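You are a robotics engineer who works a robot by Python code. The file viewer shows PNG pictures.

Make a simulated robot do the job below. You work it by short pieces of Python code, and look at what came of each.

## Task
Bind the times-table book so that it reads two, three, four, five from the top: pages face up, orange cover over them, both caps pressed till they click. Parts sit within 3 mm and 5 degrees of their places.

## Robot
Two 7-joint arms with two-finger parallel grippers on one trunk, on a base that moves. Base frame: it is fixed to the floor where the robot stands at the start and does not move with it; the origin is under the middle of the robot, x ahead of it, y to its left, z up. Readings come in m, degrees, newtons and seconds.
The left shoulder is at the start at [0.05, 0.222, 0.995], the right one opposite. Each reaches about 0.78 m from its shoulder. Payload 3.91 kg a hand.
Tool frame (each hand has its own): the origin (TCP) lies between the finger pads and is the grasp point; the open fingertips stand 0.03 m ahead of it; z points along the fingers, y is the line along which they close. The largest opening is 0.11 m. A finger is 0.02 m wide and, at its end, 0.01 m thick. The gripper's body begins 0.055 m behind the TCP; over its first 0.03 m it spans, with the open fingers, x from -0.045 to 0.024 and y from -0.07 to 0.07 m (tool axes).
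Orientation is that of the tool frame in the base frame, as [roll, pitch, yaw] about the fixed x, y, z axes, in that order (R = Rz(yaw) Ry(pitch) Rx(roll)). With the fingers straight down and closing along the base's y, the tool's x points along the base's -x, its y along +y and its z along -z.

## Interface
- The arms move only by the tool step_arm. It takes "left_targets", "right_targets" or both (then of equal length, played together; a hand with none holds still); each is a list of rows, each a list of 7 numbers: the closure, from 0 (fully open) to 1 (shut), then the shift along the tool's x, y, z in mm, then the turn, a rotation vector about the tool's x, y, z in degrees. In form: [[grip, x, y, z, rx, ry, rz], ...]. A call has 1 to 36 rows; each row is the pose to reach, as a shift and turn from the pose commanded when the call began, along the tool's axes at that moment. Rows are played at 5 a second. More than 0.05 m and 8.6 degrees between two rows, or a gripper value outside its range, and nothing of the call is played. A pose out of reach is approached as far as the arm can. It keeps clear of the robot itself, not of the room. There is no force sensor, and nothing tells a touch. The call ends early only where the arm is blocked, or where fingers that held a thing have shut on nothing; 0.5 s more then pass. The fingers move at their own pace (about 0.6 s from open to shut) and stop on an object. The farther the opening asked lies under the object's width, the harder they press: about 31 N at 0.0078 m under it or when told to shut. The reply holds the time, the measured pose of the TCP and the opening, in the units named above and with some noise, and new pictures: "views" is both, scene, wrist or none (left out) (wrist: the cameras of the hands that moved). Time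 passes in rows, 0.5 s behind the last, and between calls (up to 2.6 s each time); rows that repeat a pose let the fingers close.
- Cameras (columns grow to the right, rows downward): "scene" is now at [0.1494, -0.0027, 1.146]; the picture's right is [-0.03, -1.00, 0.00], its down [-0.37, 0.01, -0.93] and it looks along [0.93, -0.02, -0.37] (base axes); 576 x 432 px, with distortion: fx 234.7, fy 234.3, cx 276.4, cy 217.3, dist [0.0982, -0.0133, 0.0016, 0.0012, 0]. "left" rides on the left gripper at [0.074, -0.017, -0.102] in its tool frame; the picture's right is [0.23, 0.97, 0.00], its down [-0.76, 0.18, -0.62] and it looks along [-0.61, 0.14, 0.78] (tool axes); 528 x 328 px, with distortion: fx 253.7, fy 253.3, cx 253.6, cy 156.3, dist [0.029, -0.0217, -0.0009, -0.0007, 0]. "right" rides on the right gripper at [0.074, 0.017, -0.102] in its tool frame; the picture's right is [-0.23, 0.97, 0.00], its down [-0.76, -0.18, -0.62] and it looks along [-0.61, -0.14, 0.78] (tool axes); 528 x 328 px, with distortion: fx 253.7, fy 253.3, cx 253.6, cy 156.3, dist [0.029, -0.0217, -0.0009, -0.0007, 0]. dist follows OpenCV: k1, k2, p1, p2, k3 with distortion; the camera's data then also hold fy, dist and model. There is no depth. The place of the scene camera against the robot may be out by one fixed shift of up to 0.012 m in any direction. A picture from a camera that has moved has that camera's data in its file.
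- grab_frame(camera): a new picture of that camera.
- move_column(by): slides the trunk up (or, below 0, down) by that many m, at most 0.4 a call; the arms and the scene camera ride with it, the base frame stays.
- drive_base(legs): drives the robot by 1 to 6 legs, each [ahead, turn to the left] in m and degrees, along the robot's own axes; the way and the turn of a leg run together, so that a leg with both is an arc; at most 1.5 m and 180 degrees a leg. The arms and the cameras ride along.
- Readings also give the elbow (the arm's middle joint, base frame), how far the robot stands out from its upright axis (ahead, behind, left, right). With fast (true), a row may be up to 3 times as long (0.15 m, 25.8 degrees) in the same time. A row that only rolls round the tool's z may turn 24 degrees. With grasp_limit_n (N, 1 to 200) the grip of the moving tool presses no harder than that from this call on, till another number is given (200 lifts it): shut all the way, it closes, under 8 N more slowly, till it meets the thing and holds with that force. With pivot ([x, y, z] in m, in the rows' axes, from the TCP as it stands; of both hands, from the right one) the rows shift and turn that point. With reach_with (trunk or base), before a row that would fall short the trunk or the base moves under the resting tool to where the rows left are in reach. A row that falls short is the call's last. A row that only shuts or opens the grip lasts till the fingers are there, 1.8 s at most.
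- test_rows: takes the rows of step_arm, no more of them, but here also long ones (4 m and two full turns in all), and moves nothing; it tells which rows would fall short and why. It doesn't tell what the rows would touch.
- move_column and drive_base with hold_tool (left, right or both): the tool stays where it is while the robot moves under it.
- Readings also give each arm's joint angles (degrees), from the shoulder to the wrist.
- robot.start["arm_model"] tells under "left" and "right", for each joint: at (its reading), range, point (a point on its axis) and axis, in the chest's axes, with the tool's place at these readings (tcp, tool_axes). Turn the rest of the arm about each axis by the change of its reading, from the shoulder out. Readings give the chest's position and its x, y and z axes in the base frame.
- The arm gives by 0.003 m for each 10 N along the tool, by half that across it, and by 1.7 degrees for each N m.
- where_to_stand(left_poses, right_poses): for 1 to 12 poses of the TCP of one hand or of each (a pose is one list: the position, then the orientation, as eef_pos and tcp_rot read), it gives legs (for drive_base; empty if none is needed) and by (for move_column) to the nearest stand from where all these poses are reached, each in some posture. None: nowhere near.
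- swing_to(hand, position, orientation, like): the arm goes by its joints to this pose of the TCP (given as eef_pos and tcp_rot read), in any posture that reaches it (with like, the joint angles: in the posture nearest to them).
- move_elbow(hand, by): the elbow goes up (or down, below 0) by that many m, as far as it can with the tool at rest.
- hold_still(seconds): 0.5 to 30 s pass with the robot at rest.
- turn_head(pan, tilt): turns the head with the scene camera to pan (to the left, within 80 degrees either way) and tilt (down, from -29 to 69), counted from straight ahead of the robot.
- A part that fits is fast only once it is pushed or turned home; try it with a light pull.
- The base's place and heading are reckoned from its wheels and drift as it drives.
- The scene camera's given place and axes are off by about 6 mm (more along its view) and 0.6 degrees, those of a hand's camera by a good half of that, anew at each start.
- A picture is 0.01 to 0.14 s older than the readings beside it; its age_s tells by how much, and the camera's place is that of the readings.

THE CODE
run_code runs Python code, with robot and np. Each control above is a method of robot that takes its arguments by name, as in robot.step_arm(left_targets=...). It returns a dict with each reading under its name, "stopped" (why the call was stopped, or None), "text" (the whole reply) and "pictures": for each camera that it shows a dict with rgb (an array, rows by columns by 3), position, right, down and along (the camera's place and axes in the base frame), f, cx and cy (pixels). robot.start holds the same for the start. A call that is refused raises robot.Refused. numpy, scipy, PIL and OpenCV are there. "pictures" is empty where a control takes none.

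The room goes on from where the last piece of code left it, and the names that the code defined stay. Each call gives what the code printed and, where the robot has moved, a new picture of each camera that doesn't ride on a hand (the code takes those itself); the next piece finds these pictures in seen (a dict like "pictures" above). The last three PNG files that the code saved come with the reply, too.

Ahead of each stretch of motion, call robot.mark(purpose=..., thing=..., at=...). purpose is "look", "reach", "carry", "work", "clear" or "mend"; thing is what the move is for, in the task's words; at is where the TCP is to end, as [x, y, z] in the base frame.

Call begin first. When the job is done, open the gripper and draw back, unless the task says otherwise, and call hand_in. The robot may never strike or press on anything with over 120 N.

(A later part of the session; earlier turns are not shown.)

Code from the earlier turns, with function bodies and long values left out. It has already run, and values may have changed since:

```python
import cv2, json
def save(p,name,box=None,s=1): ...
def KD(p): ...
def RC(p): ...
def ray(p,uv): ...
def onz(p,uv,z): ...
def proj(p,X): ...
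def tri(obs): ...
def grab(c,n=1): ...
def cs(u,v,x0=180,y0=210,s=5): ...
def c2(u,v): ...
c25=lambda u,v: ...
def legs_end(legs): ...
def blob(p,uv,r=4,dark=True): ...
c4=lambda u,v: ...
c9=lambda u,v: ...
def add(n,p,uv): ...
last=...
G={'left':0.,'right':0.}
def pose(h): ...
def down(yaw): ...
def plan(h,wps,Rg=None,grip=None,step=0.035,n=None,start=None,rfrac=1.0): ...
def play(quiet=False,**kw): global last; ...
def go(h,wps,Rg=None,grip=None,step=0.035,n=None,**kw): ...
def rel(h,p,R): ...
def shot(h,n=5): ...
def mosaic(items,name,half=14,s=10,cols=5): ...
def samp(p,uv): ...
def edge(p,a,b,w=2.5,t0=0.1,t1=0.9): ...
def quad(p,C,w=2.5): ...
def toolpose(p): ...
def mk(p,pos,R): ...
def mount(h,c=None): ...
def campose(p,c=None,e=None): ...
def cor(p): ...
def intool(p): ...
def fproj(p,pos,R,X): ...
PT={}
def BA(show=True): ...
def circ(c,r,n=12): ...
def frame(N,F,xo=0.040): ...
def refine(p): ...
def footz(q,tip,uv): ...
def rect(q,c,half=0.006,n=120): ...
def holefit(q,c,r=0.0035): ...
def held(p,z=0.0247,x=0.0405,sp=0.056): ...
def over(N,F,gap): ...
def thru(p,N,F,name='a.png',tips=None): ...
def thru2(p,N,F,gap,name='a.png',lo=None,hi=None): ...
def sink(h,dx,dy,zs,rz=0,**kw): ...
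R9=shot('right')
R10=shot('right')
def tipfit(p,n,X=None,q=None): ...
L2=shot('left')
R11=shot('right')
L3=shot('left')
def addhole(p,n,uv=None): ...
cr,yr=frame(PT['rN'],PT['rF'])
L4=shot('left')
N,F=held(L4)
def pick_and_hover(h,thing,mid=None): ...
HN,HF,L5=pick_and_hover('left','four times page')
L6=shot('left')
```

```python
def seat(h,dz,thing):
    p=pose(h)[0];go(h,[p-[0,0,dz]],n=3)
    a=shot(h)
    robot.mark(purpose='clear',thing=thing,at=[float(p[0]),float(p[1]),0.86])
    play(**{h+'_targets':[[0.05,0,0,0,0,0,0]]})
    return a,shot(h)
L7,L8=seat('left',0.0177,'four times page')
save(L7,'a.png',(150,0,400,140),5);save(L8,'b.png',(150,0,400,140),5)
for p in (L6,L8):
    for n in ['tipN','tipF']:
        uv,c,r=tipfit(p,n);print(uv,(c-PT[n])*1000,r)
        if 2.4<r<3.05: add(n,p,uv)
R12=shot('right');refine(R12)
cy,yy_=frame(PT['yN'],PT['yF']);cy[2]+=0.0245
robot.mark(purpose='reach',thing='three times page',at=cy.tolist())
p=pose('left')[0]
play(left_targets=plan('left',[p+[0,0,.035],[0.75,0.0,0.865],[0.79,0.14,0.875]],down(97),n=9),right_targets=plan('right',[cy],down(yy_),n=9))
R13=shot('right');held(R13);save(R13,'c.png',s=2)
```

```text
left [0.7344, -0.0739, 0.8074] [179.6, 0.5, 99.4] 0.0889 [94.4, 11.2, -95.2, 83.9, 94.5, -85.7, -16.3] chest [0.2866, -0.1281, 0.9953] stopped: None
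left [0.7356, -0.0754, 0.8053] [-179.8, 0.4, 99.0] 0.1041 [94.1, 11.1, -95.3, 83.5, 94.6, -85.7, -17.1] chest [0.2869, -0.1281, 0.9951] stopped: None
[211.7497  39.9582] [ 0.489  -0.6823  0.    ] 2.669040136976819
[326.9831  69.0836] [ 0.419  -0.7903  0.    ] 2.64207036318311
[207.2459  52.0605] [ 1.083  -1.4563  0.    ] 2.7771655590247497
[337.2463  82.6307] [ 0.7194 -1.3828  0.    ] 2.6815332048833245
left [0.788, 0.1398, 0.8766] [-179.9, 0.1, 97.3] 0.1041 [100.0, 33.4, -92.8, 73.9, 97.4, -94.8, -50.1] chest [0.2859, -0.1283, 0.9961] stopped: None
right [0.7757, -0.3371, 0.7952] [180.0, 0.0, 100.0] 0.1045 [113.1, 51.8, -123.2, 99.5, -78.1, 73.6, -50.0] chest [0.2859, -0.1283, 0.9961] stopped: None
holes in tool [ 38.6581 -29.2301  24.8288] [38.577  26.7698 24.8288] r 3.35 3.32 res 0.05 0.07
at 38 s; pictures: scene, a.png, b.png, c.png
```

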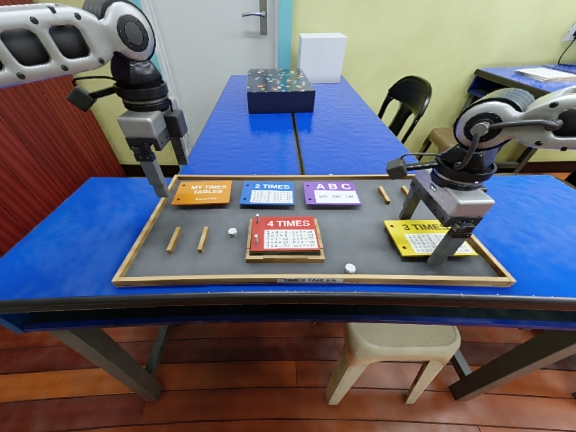

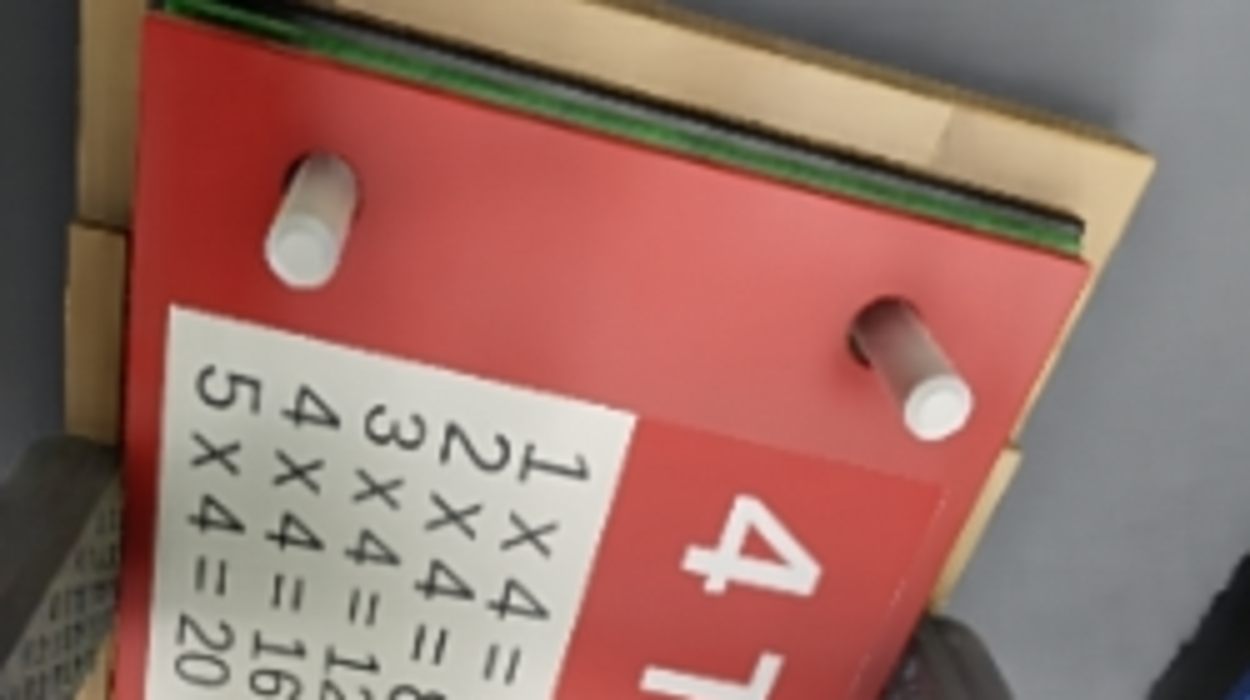

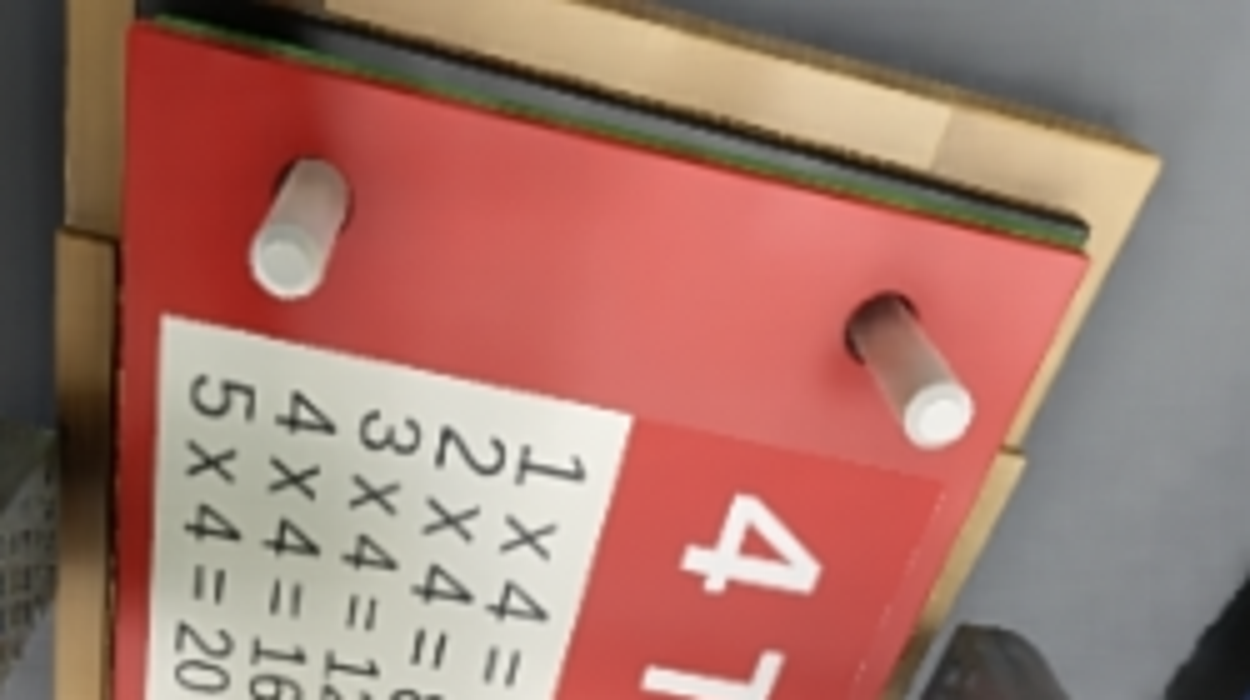

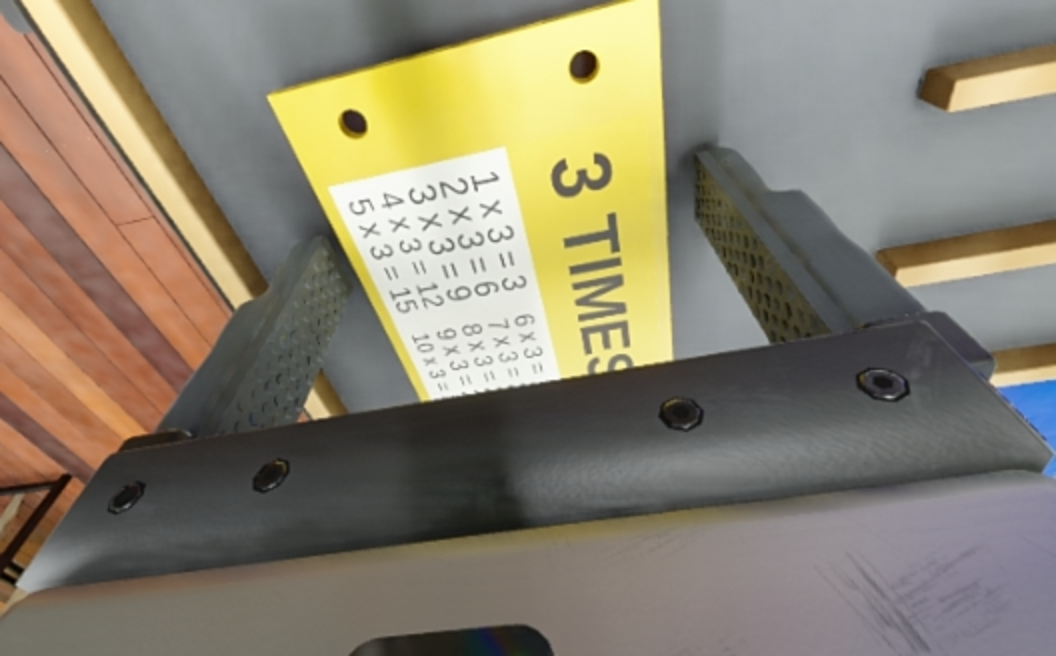

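```python
def pick_and_hover(h,thing,dy=0.):
    play(**{h+'_targets':([[G[h],0,dy,0,0,0,0]] if dy else [])+[[1,0,dy,0,0,0,0]]},grasp_limit_n=15)
    assert 0.085<last[h+'_gripper_width']<0.094
    a=shot(h);N,F=held(a);refine(a)
    T,R=over(N,F,0.0072);p=pose(h)[0]
    robot.mark(purpose='carry',thing=thing,at=[float(T[0]),float(T[1]),0.81])
    d=T-p;d[2]=0
    w1=p+0.02*d+[0,0,0.035];w2=p+0.25*d;w2[2]=0.855;w3=p+0.85*d;w3[2]=0.85
    go(h,[w1,w2,w3,T],R,step=0.03)
    b=shot(h,8);thru(b,N,F,'a.png');thru2(b,N,F,0.0072,'b.png');save(b,'c.png',s=2);return N,F,b
HN,HF,R14=pick_and_hover('right','three times page',-0.8)
```

```text
right [0.7741, -0.3379, 0.7951] [180.0, 0.0, 100.0] 0.0894 [113.2, 51.9, -123.2, 99.9, -78.2, 73.6, -49.9] chest [0.286, -0.1283, 0.9961] stopped: None
holes in tool [ 38.5099 -28.0461  24.8776] [38.332  27.9536 24.8776] r 3.36 3.36 res 0.05 0.06
right [0.7355, -0.0711, 0.8334] [-179.7, 0.1, 99.1] 0.0893 [110.5, 10.5, -112.1, 85.2, -67.4, 74.9, -23.5] chest [0.2868, -0.1296, 0.9953] stopped: None
tips-holes [array([ 0.1297, -1.2146,  8.9354]), array([ 0.0737, -0.9402,  8.403 ])]
at 42 s; pictures: scene, a.png, b.png, c.png
```

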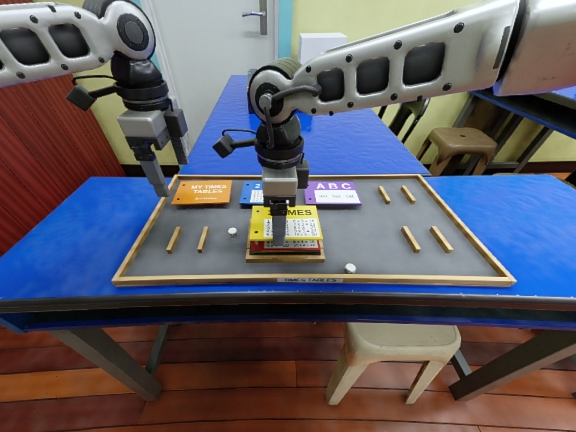

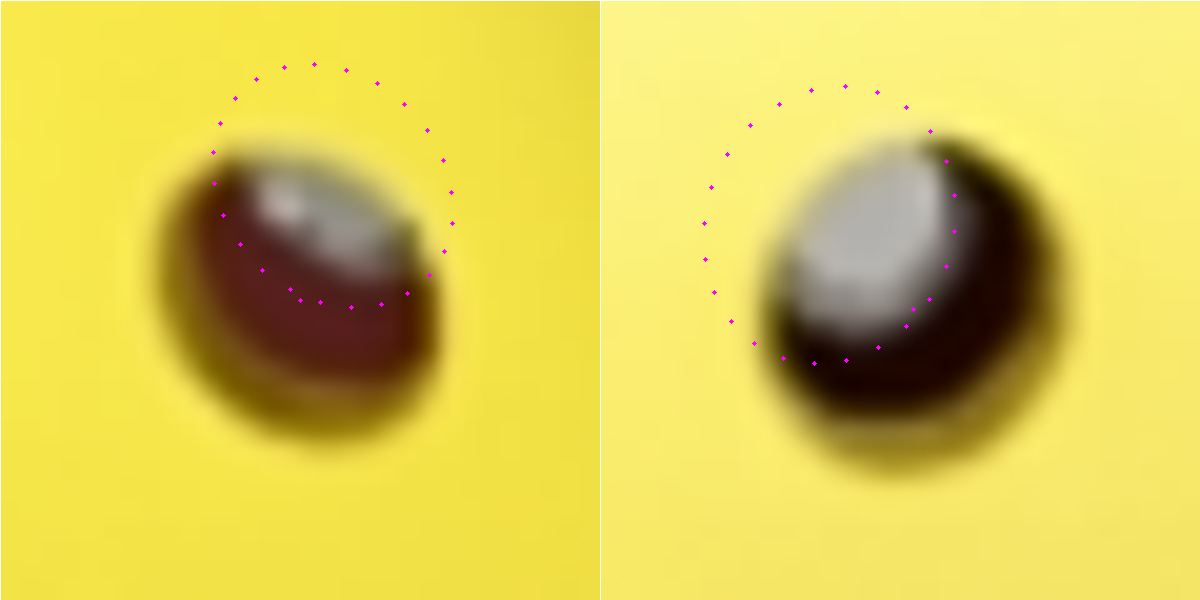

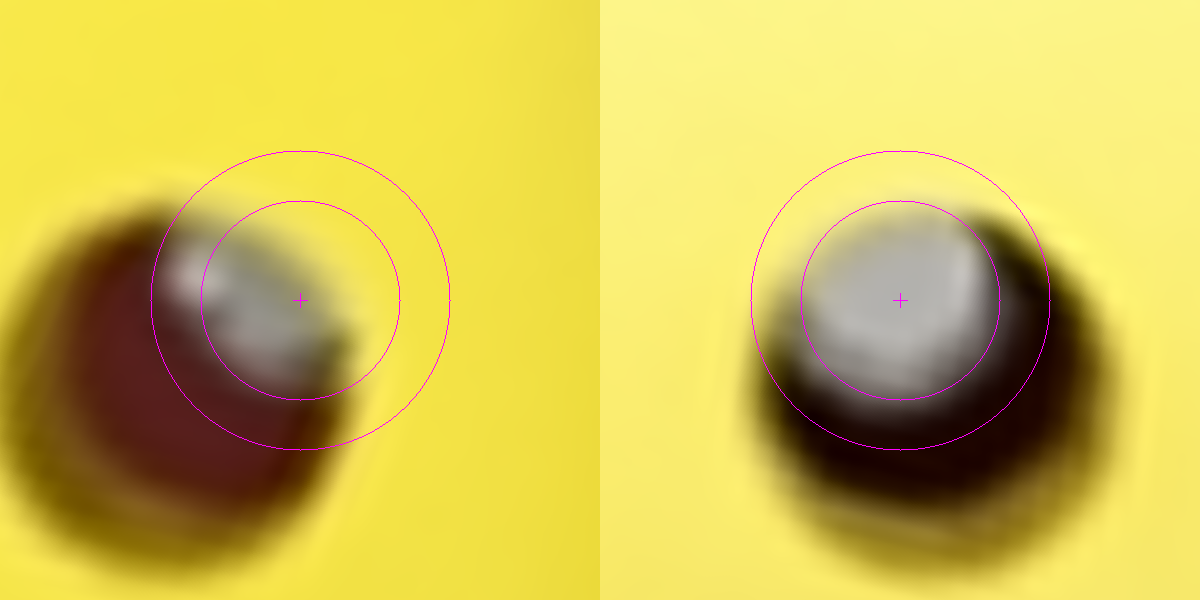

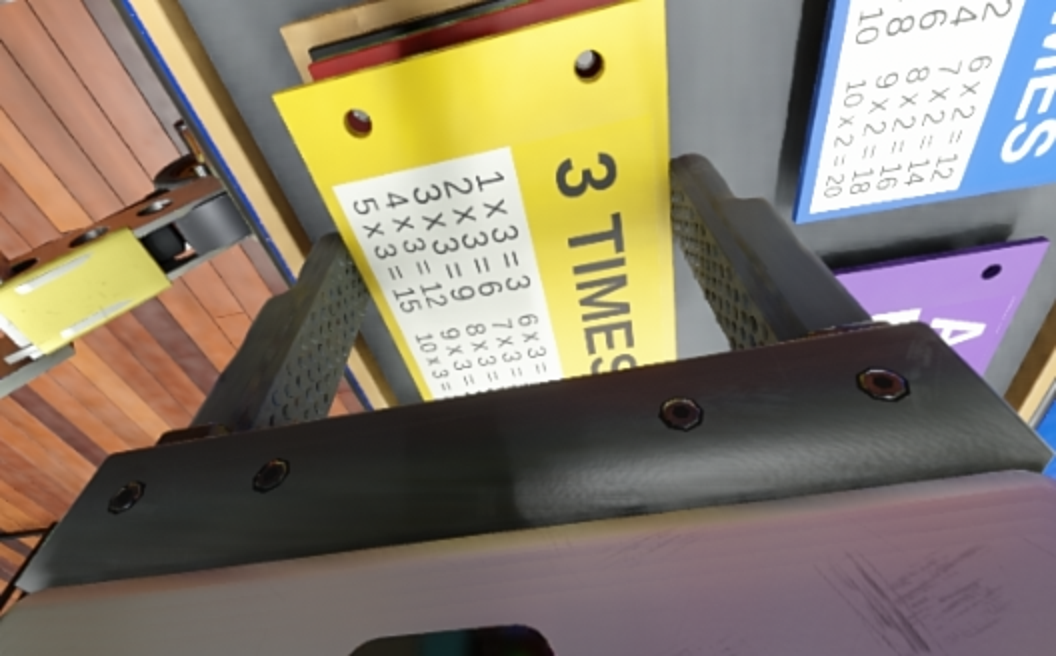

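```python
sink('right',0.3,-0.7,[2,5,8,11.5],rz=0.25)
R15=shot('right');thru(R15,HN,HF);save(R15,'b.png',s=2)
def tips_in_tool(p,guess):
    q=intool(p);o=q['position'];N,F=guess
    for _ in range(2):
        _,N,rn=tipfit(p,None,N,q);_,F,rf=tipfit(p,None,F,q);k=0.056/np.linalg.norm(N-F);N,F=o+(N-o)*k,o+(F-o)*k
    return N,F
tn,tf=tips_in_tool(R15,(HN-[0,0,.003],HF-[0,0,.003]));print((tn-HN)*1000,(tf-HF)*1000)
```

```text
right [0.733, -0.0712, 0.8192] [-179.8, 0.0, 99.1] 0.0893 [109.3, 10.5, -112.8, 86.0, -68.6, 73.3, -22.7] chest [0.2869, -0.1297, 0.9953] stopped: None
tips-holes [array([ 0.2653,  1.1437, -4.0009]), array([ 0.1553,  1.4182, -4.4879])]
[ 0.4644  0.5843 -5.0379] [ 0.5121  0.5844 -5.0379]
at 43 s; pictures: scene, a.png, b.png
```

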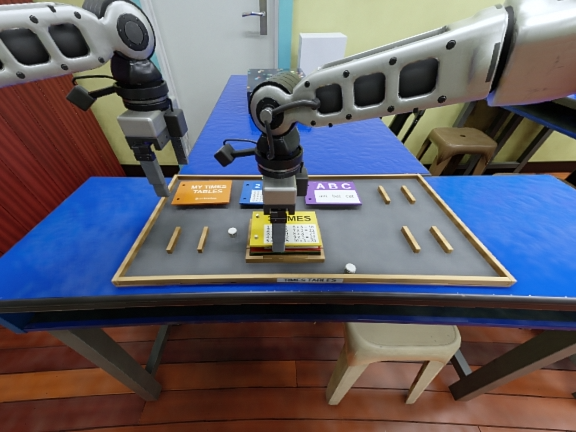

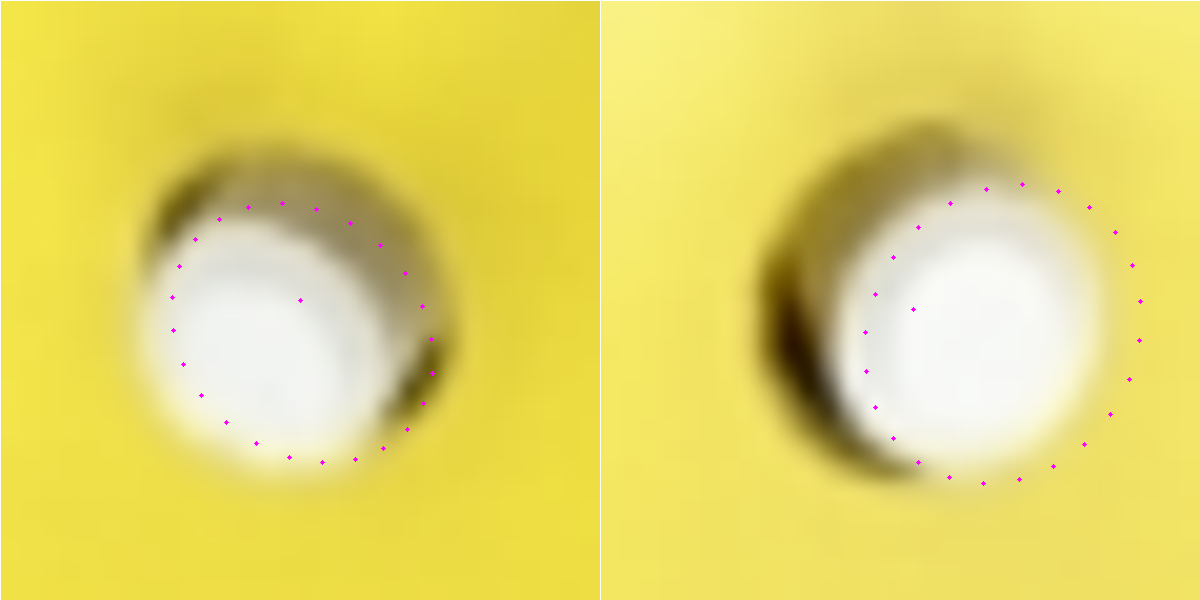

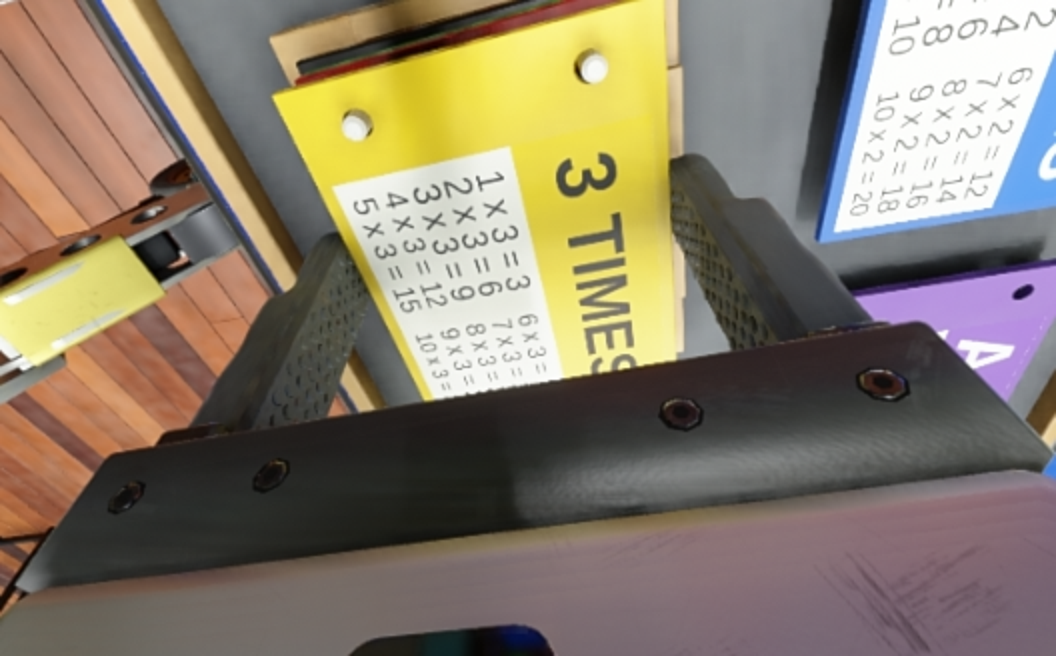

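```python
def seat(h,dx,dy,dz,thing):
    p=pose(h)[0];sink(h,dx,dy,[dz*.55,dz])
    a=shot(h)
    robot.mark(purpose='clear',thing=thing,at=[float(p[0]),float(p[1]),0.86])
    play(**{h+'_targets':[[0.05,0,0,0,0,0,0]]})
    return a,shot(h)
L9=shot('left')
R16,R17=seat('right',0.3,0.4,11.0,'three times page')
save(R17,'a.png',(120,0,370,140),5)
for n in ['tipN','tipF']:
    uv,c,r=tipfit(R17,n);print(uv,(c-PT[n])*1000,r)
    if 2.4<r<3.05: add(n,R17,uv)
cb,yb=frame(PT['bN'],PT['bF']);cb[2]+=0.0245;print(cb,yb)
p=pose('right')[0]
rr=plan('right',[p+[0,0,.04],[0.71,-0.17,0.875],[0.68,-0.285,0.885]],down(188),n=15)
# keep the hand unturned until the fingers are clear of the book; narrow the fingers on the way
rv=np.array(rr[-1][4:])
for i,row in enumerate(rr):
    a=max(0,(i-2)/12);row[4:]=(rv*a).tolist();row[0]=0.05+0.6*max(0,(i-6)/8)
ll=[[G['left'],0,0,0,0,0,0]]*7+plan('left',[[cb[0],cb[1],0.85]],down(yb),n=8)
robot.mark(purpose='reach',thing='two times page',at=cb.tolist())
play(left_targets=ll,right_targets=rr)
L10=shot('left');R18=shot('right');save(L10,'b.png',s=2);save(R18,'c.png',s=2)
cN,cF=addhole(L10,'bN'),addhole(L10,'bF')
```

```text
right [0.7338, -0.0714, 0.813] [179.9, 0.0, 99.1] 0.0893 [108.5, 10.2, -113.3, 85.7, -69.4, 72.6, -22.6] chest [0.2864, -0.1299, 0.9954] stopped: None
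right [0.7325, -0.0704, 0.8092] [-180.0, 0.1, 99.1] 0.1042 [108.3, 10.2, -113.5, 85.8, -69.6, 72.4, -22.4] chest [0.2867, -0.1297, 0.9952] stopped: None
[170.0748  74.1226] [-0.4939  0.4573  0.    ] 2.5805121233904136
[298.5266  42.5888] [-0.8245  0.8632  0.    ] 2.6239365156488432
[ 0.8716 -0.0172  0.7951] 96.7052726893409
left [0.8724, -0.0151, 0.8488] [179.6, -0.1, 96.4] 0.1041 [95.1, -7.5, -91.4, 24.2, 93.5, -93.5, -59.9] chest [0.2861, -0.1292, 0.9932] stopped: None
right [0.6806, -0.2872, 0.8837] [179.6, -0.2, -172.1] 0.0492 [118.1, 55.6, -106.4, 119.7, -72.6, 88.5, -118.3] chest [0.2861, -0.1292, 0.9932] stopped: None
bN [0.  0.4 0. ] 3.44 0.05
bF [-0.6  0.4  0. ] 3.43 0.06
at 48 s; pictures: scene, a.png, b.png, c.png
```

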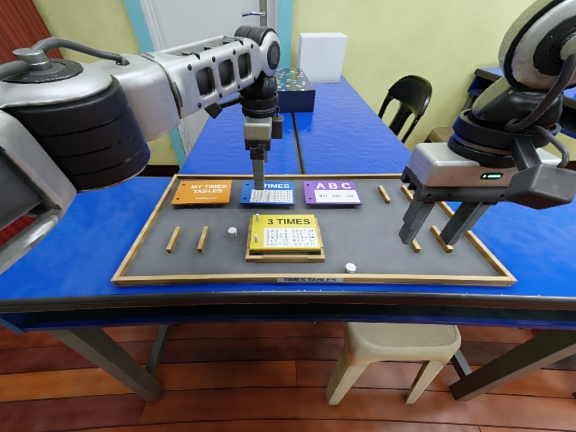

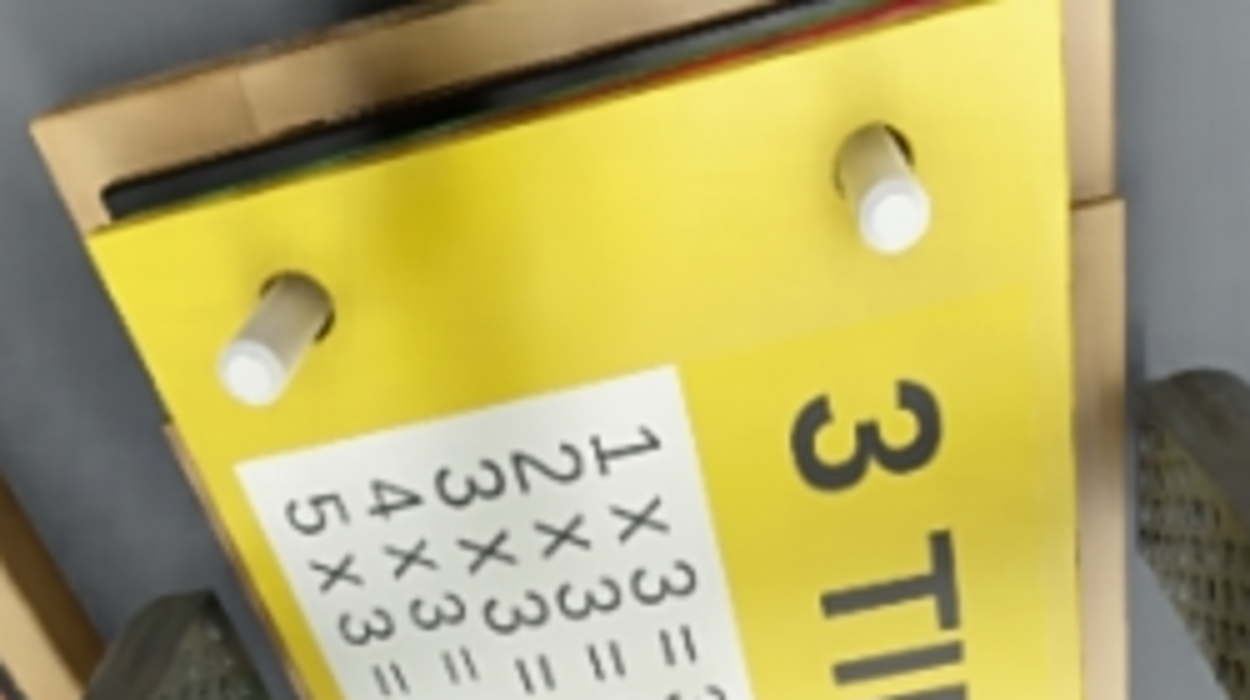

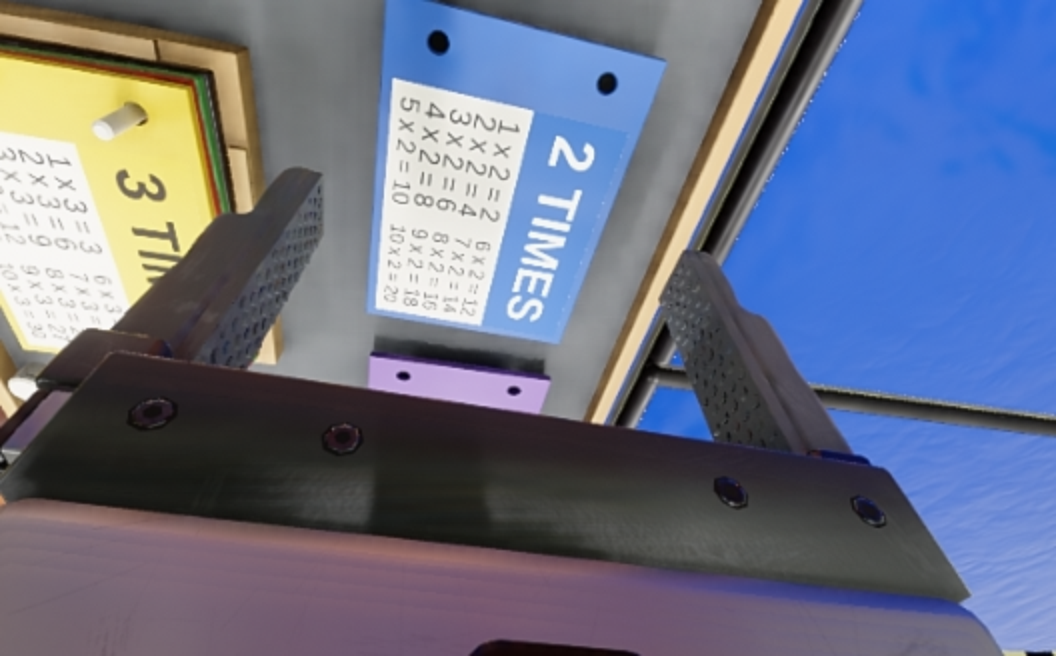

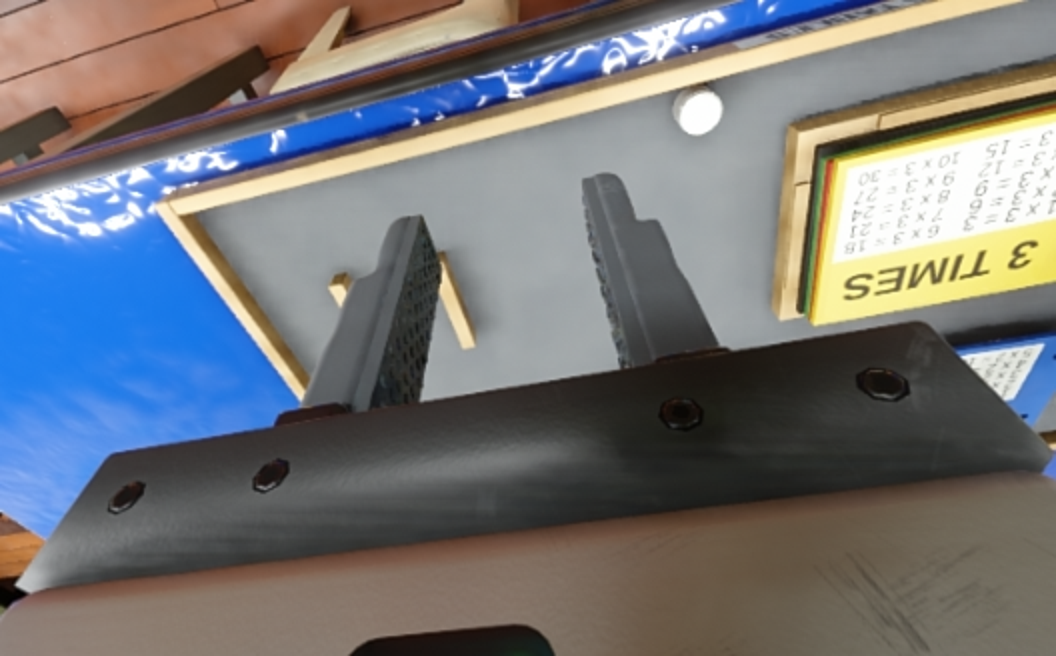

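```python
refine(L10);cb,yb=frame(cN,cF);cb[2]+=0.0243
go('left',[cb],down(yb),step=0.02)
L11=shot('left');N,F=held(L11)
assert abs(N[1]+F[1])/2<0.003 and 0.022<N[2]<0.0265
dy=float((N[1]+F[1])/2*1000-0.4)
HN,HF,L12=pick_and_hover('left','two times page',dy if abs(dy)>0.8 else 0.)
```

```text
left [0.8715, -0.0181, 0.7944] [-179.9, -0.3, 97.0] 0.1041 [89.4, -6.8, -91.5, 26.1, 90.9, -89.0, -58.1] chest [0.2861, -0.1292, 0.9932] stopped: None
holes in tool [ 40.4745 -27.2838  24.0135] [40.3761 28.7161 24.0135] r 3.45 3.42 res 0.04 0.05
left [0.8701, -0.0174, 0.7952] [-179.9, 0.2, 96.9] 0.0893 [90.3, -6.4, -95.3, 26.9, 95.1, -87.7, -58.0] chest [0.2863, -0.1294, 0.9949] stopped: None
holes in tool [ 40.1551 -27.6062  24.2579] [40.2198 28.3938 24.2579] r 3.48 3.42 res 0.04 0.05
left [0.735, -0.0714, 0.8314] [-179.8, 0.0, 99.0] 0.0892 [95.7, 11.2, -92.9, 83.2, 96.0, -89.0, -17.1] chest [0.2863, -0.1293, 0.9948] stopped: None
tips-holes [array([-0.7795, -0.2759,  6.8051]), array([-1.0402, -0.0011,  6.3254])]
at 52 s; pictures: scene, a.png, b.png, c.png
```

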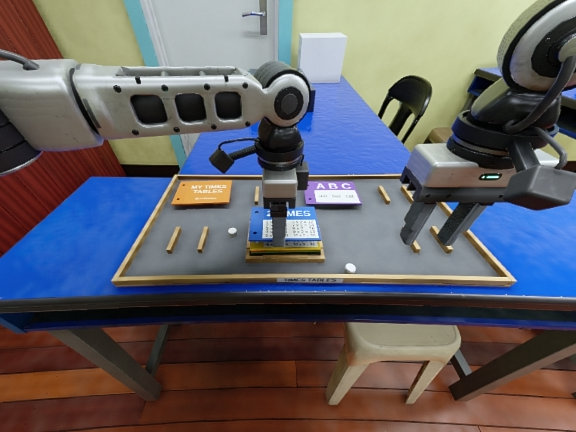

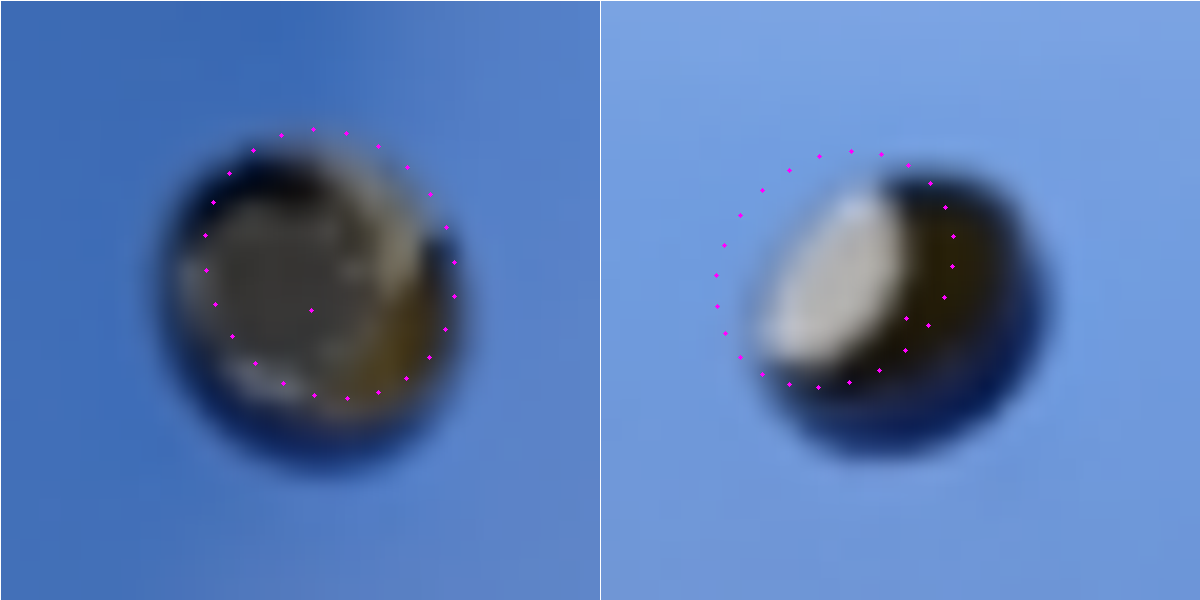

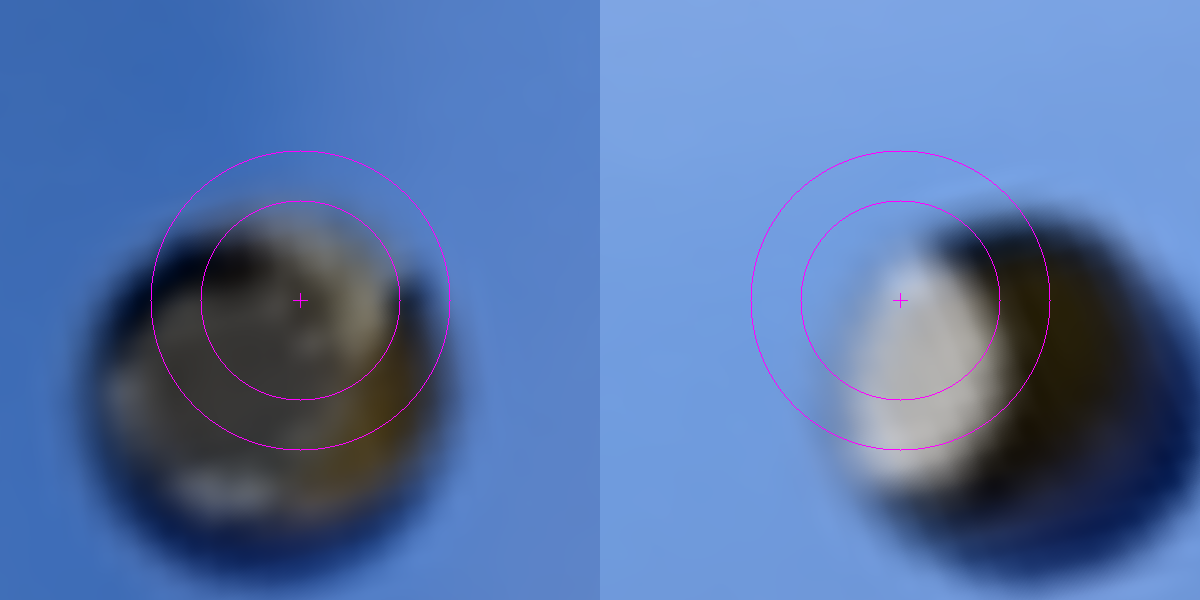

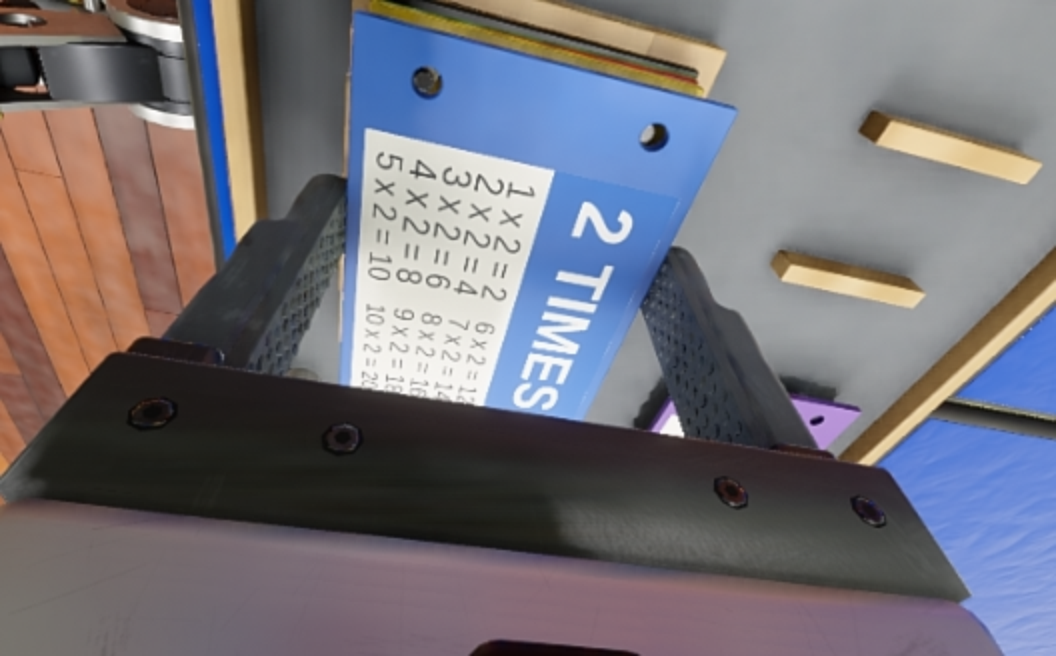

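```python
sink('left',-1.3,-1.05,[0.8,3,6,9.5])
L13=shot('left');thru(L13,HN,HF);save(L13,'b.png',s=2)
tn,tf=tips_in_tool(L13,(HN-[0,0,.003],HF-[0,0,.003]));print((tn-HN)*1000,(tf-HF)*1000)
```

```text
left [0.7347, -0.0729, 0.8199] [-179.7, 0.0, 99.0] 0.0892 [94.8, 11.0, -93.3, 83.4, 95.2, -88.3, -16.8] chest [0.2863, -0.1294, 0.9948] stopped: None
tips-holes [array([ 0.5062,  0.6066, -3.4196]), array([ 0.3221,  0.8809, -3.9736])]
[-0.0273  0.05   -2.9632] [ 0.1161  0.0496 -2.9632]
at 54 s; pictures: scene, a.png, b.png
```

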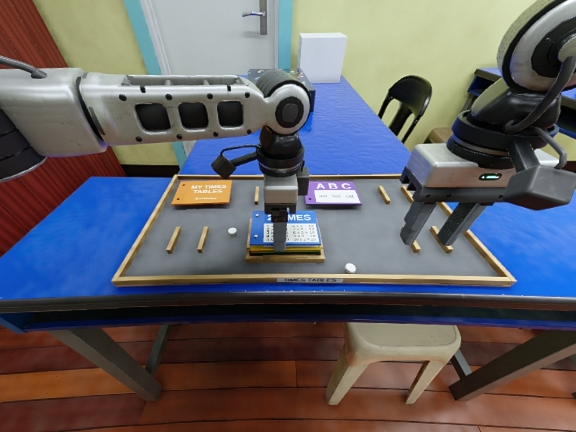

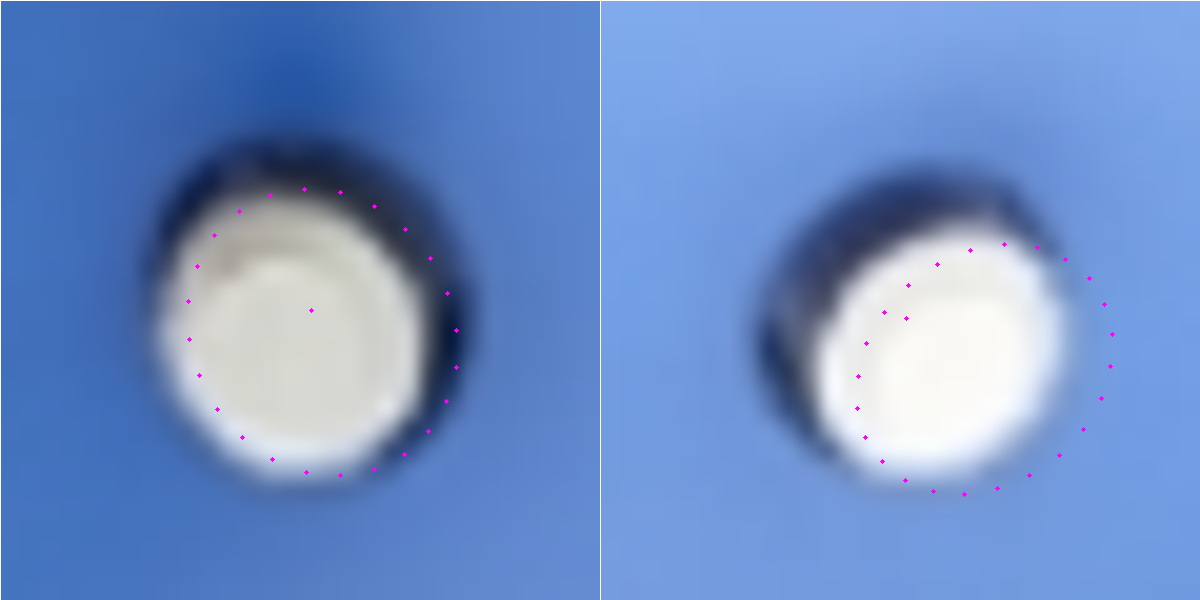

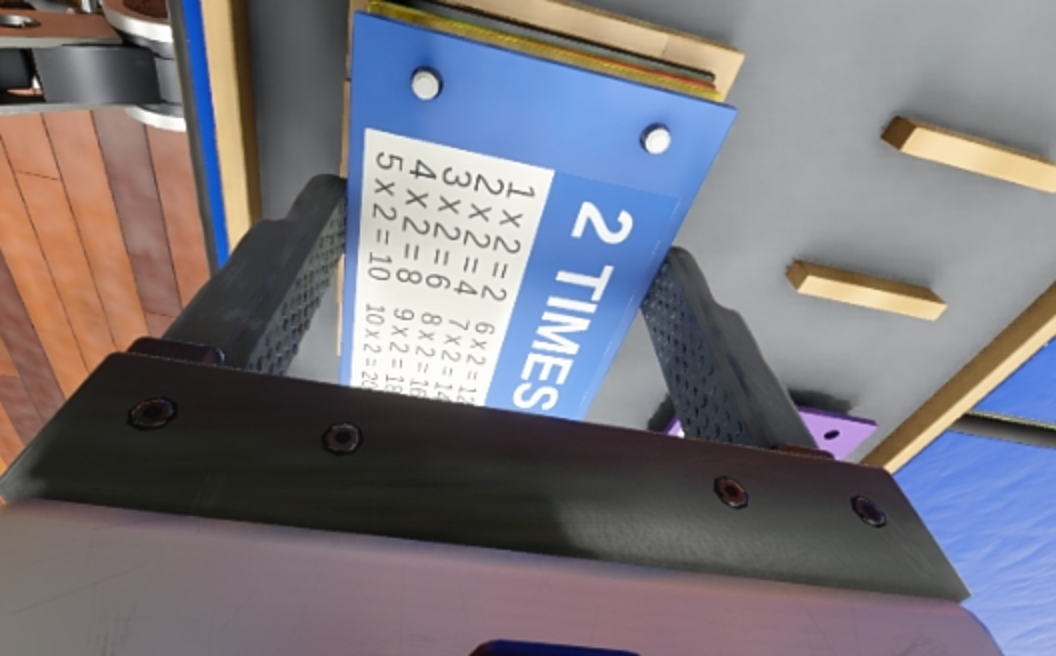

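```python
L14,L15=seat('left',0,0,7.8,'two times page')
save(L15,'a.png',(150,0,400,140),5);save(L14,'c.png',(150,0,400,140),5)
co,yo=frame(PT['oN'],PT['oF']);co[2]+=0.0245;print(co,yo)
robot.mark(purpose='reach',thing='orange cover',at=co.tolist())
p=pose('left')[0]
go('left',[p+[0,0,.035],[0.765,-0.02,0.86],[co[0],co[1],0.848]],down(yo),step=0.035)
L16=shot('left');save(L16,'b.png',s=2)
cN,cF=addhole(L16,'oN'),addhole(L16,'oF')
```

```text
left [0.734, -0.0744, 0.8159] [179.9, 0.1, 99.1] 0.0892 [95.2, 11.0, -94.8, 83.6, 95.6, -86.8, -16.7] chest [0.286, -0.1294, 0.9949] stopped: None
left [0.7341, -0.0719, 0.8128] [179.9, 0.1, 99.1] 0.1042 [94.8, 11.0, -94.9, 83.7, 95.2, -86.6, -16.7] chest [0.2862, -0.1294, 0.9949] stopped: None
[0.8497 0.134  0.795 ] 101.87263031079395
left [0.8503, 0.1327, 0.8485] [-179.7, -0.1, 101.5] 0.1042 [95.5, 19.3, -92.2, 48.6, 94.1, -93.5, -57.4] chest [0.2853, -0.1286, 0.9928] stopped: None
oN [-0.2 -0.4  0. ] 3.27 0.06
oF [-0.6 -0.5  0. ] 3.35 0.06
at 57 s; pictures: scene, a.png, c.png, b.png
```

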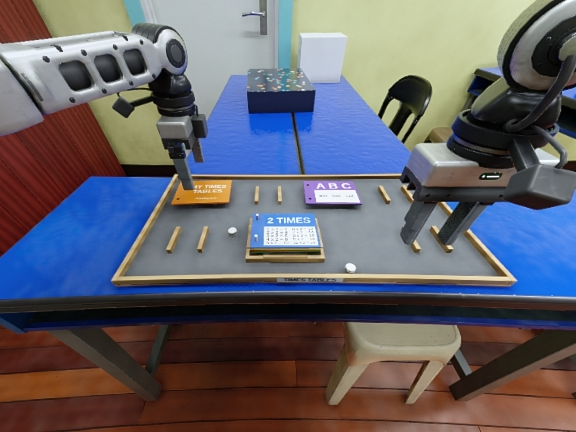

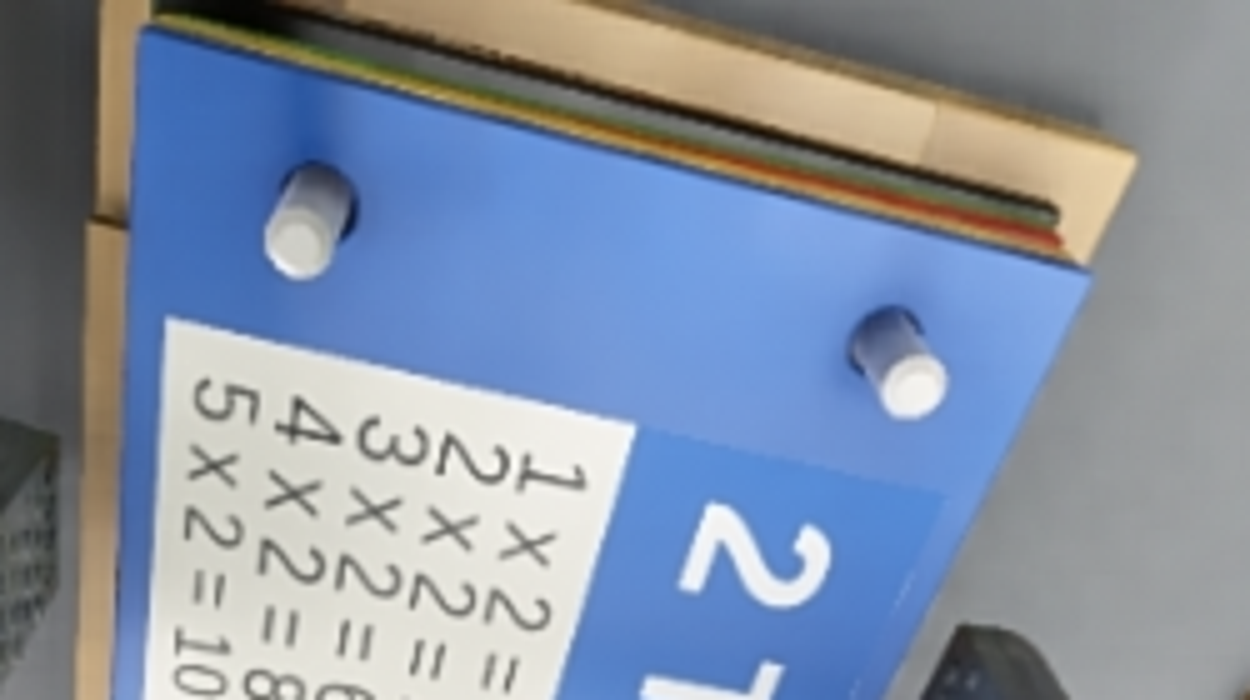

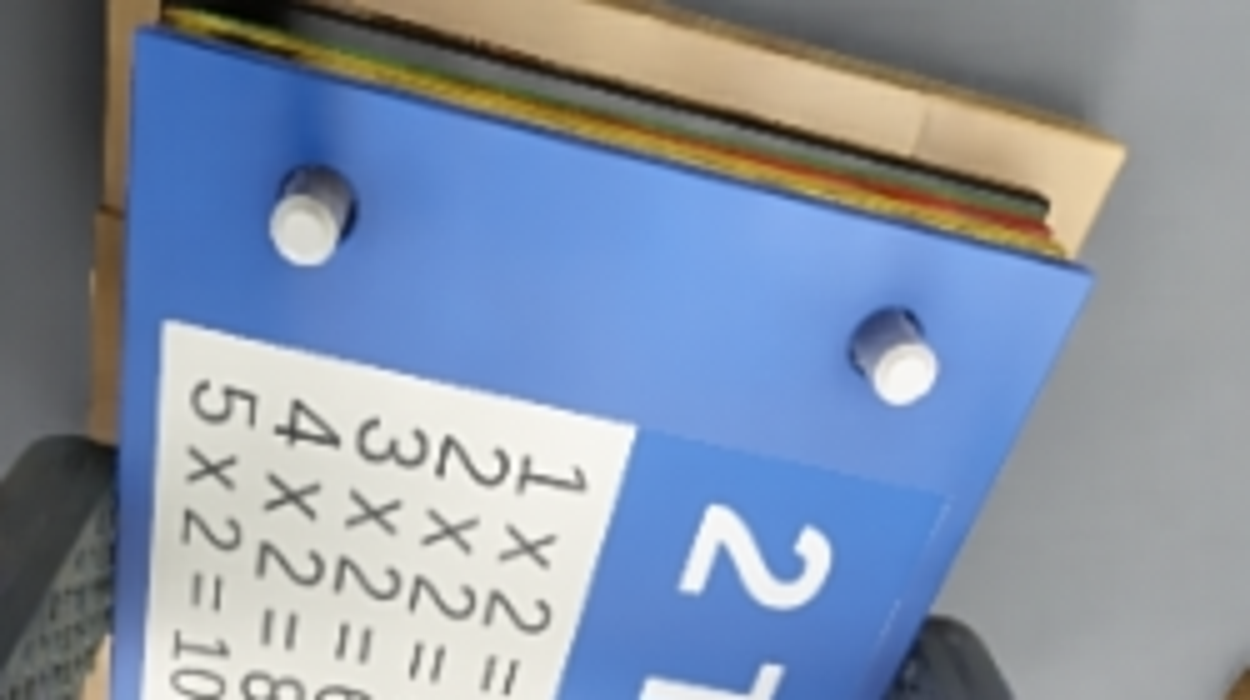

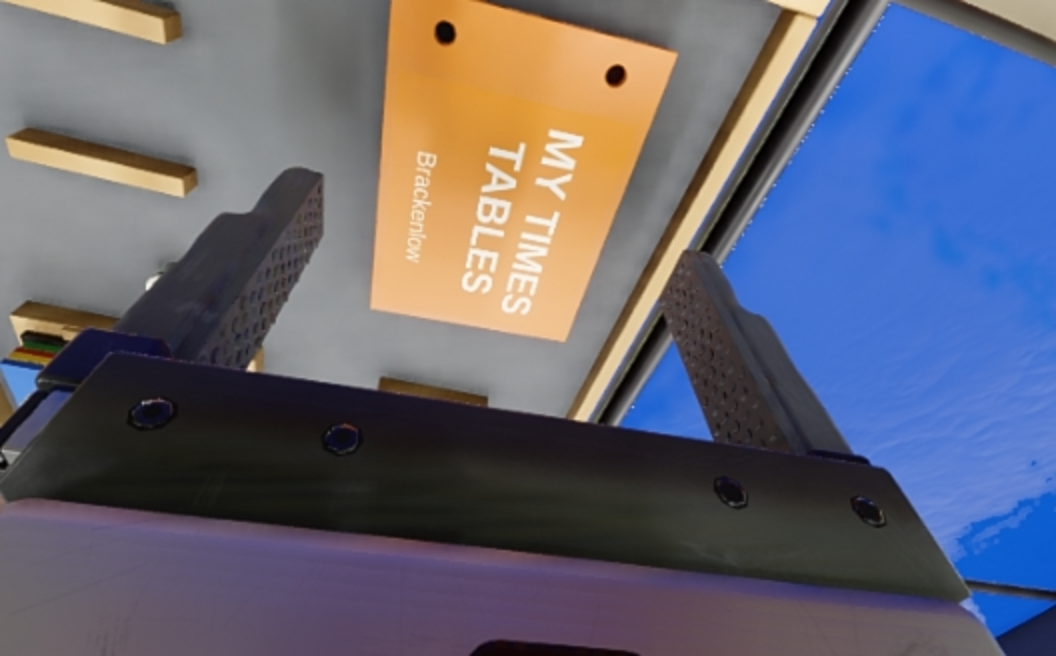

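```python
def label_depth(pa,pb,ca,cb_,za):
    out=[]
    for p,c in ((pa,ca),(pb,cb_)):
        g=np.array(p['rgb'],np.float32).min(2)
        c=cv2.cornerSubPix(g,np.array(c,np.float32).reshape(-1,1,2),(3,3),(-1,-1),(3,40,.01)).reshape(-1,2)
        out.append(np.linalg.norm(np.diff(onz(intool(p),c,za),axis=0)))
    o=intool(pa)['position'][2];return o+(za-o)*out[0]/out[1]
cl=lambda u,v:cs(u,v,150,0,5);cr_=lambda u,v:cs(u,v,120,0,5)
for nm,pa,pb,ca,cb_,za in [('green',R9,R10,[c2(328.5,180),c2(507.5,138)],[c2(332,177),c2(508,135)],.02526),('red',L7,L8,[cl(171,305),cl(637,415)],[cl(162,314),cl(632,415)],.02611),
   ('yellow',R15,R17,[c2(332,185),c2(511,147)],[cr_(235,464),cr_(676,365)],.02488),('blue',L14,L15,[cl(163,320),cl(636,427)],[cl(166,318),cl(636,425)],.02426)]:
    z=label_depth(pa,pb,ca,cb_,za);T,R=toolpose(pb)
    tn,tf=tips_in_tool(pb,[R.inv().apply(PT[n]-T) for n in ['tipN','tipF']]);print(nm,'post above page mm',(z-tn[2])*1000,'page z',T[2]-z,'tip z',T[2]-tn[2])
refine(L16);co,yo=frame(cN,cF);co[2]+=0.025
go('left',[co],down(yo),step=0.02)
L17=shot('left');N,F=held(L17);save(L17,'b.png',s=2)
S=grab('scene',6);save(S,'s.png',(215,195,375,290),8)
```

```text
green post above page mm 25.03675397544189 page z 0.7754860197468026 tip z 0.8005227737222446
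red post above page mm 19.742277139957285 page z 0.7799687070296659 tip z 0.7997109841696233
yellow post above page mm 16.786543712208292 page z 0.7829114755023108 tip z 0.799698019214519
blue post above page mm 12.23090367706596 page z 0.7881451891611038 tip z 0.8003760928381697
left [0.8482, 0.134, 0.7957] [179.6, -0.2, 101.8] 0.1042 [91.2, 21.0, -95.0, 51.9, 93.4, -87.0, -55.4] chest [0.2844, -0.129, 0.9942] stopped: None
holes in tool [ 39.7375 -26.1349  25.305 ] [39.7703 29.8651 25.305 ] r 3.39 3.37 res 0.07 0.06
at 59 s; pictures: scene, b.png, s.png
```

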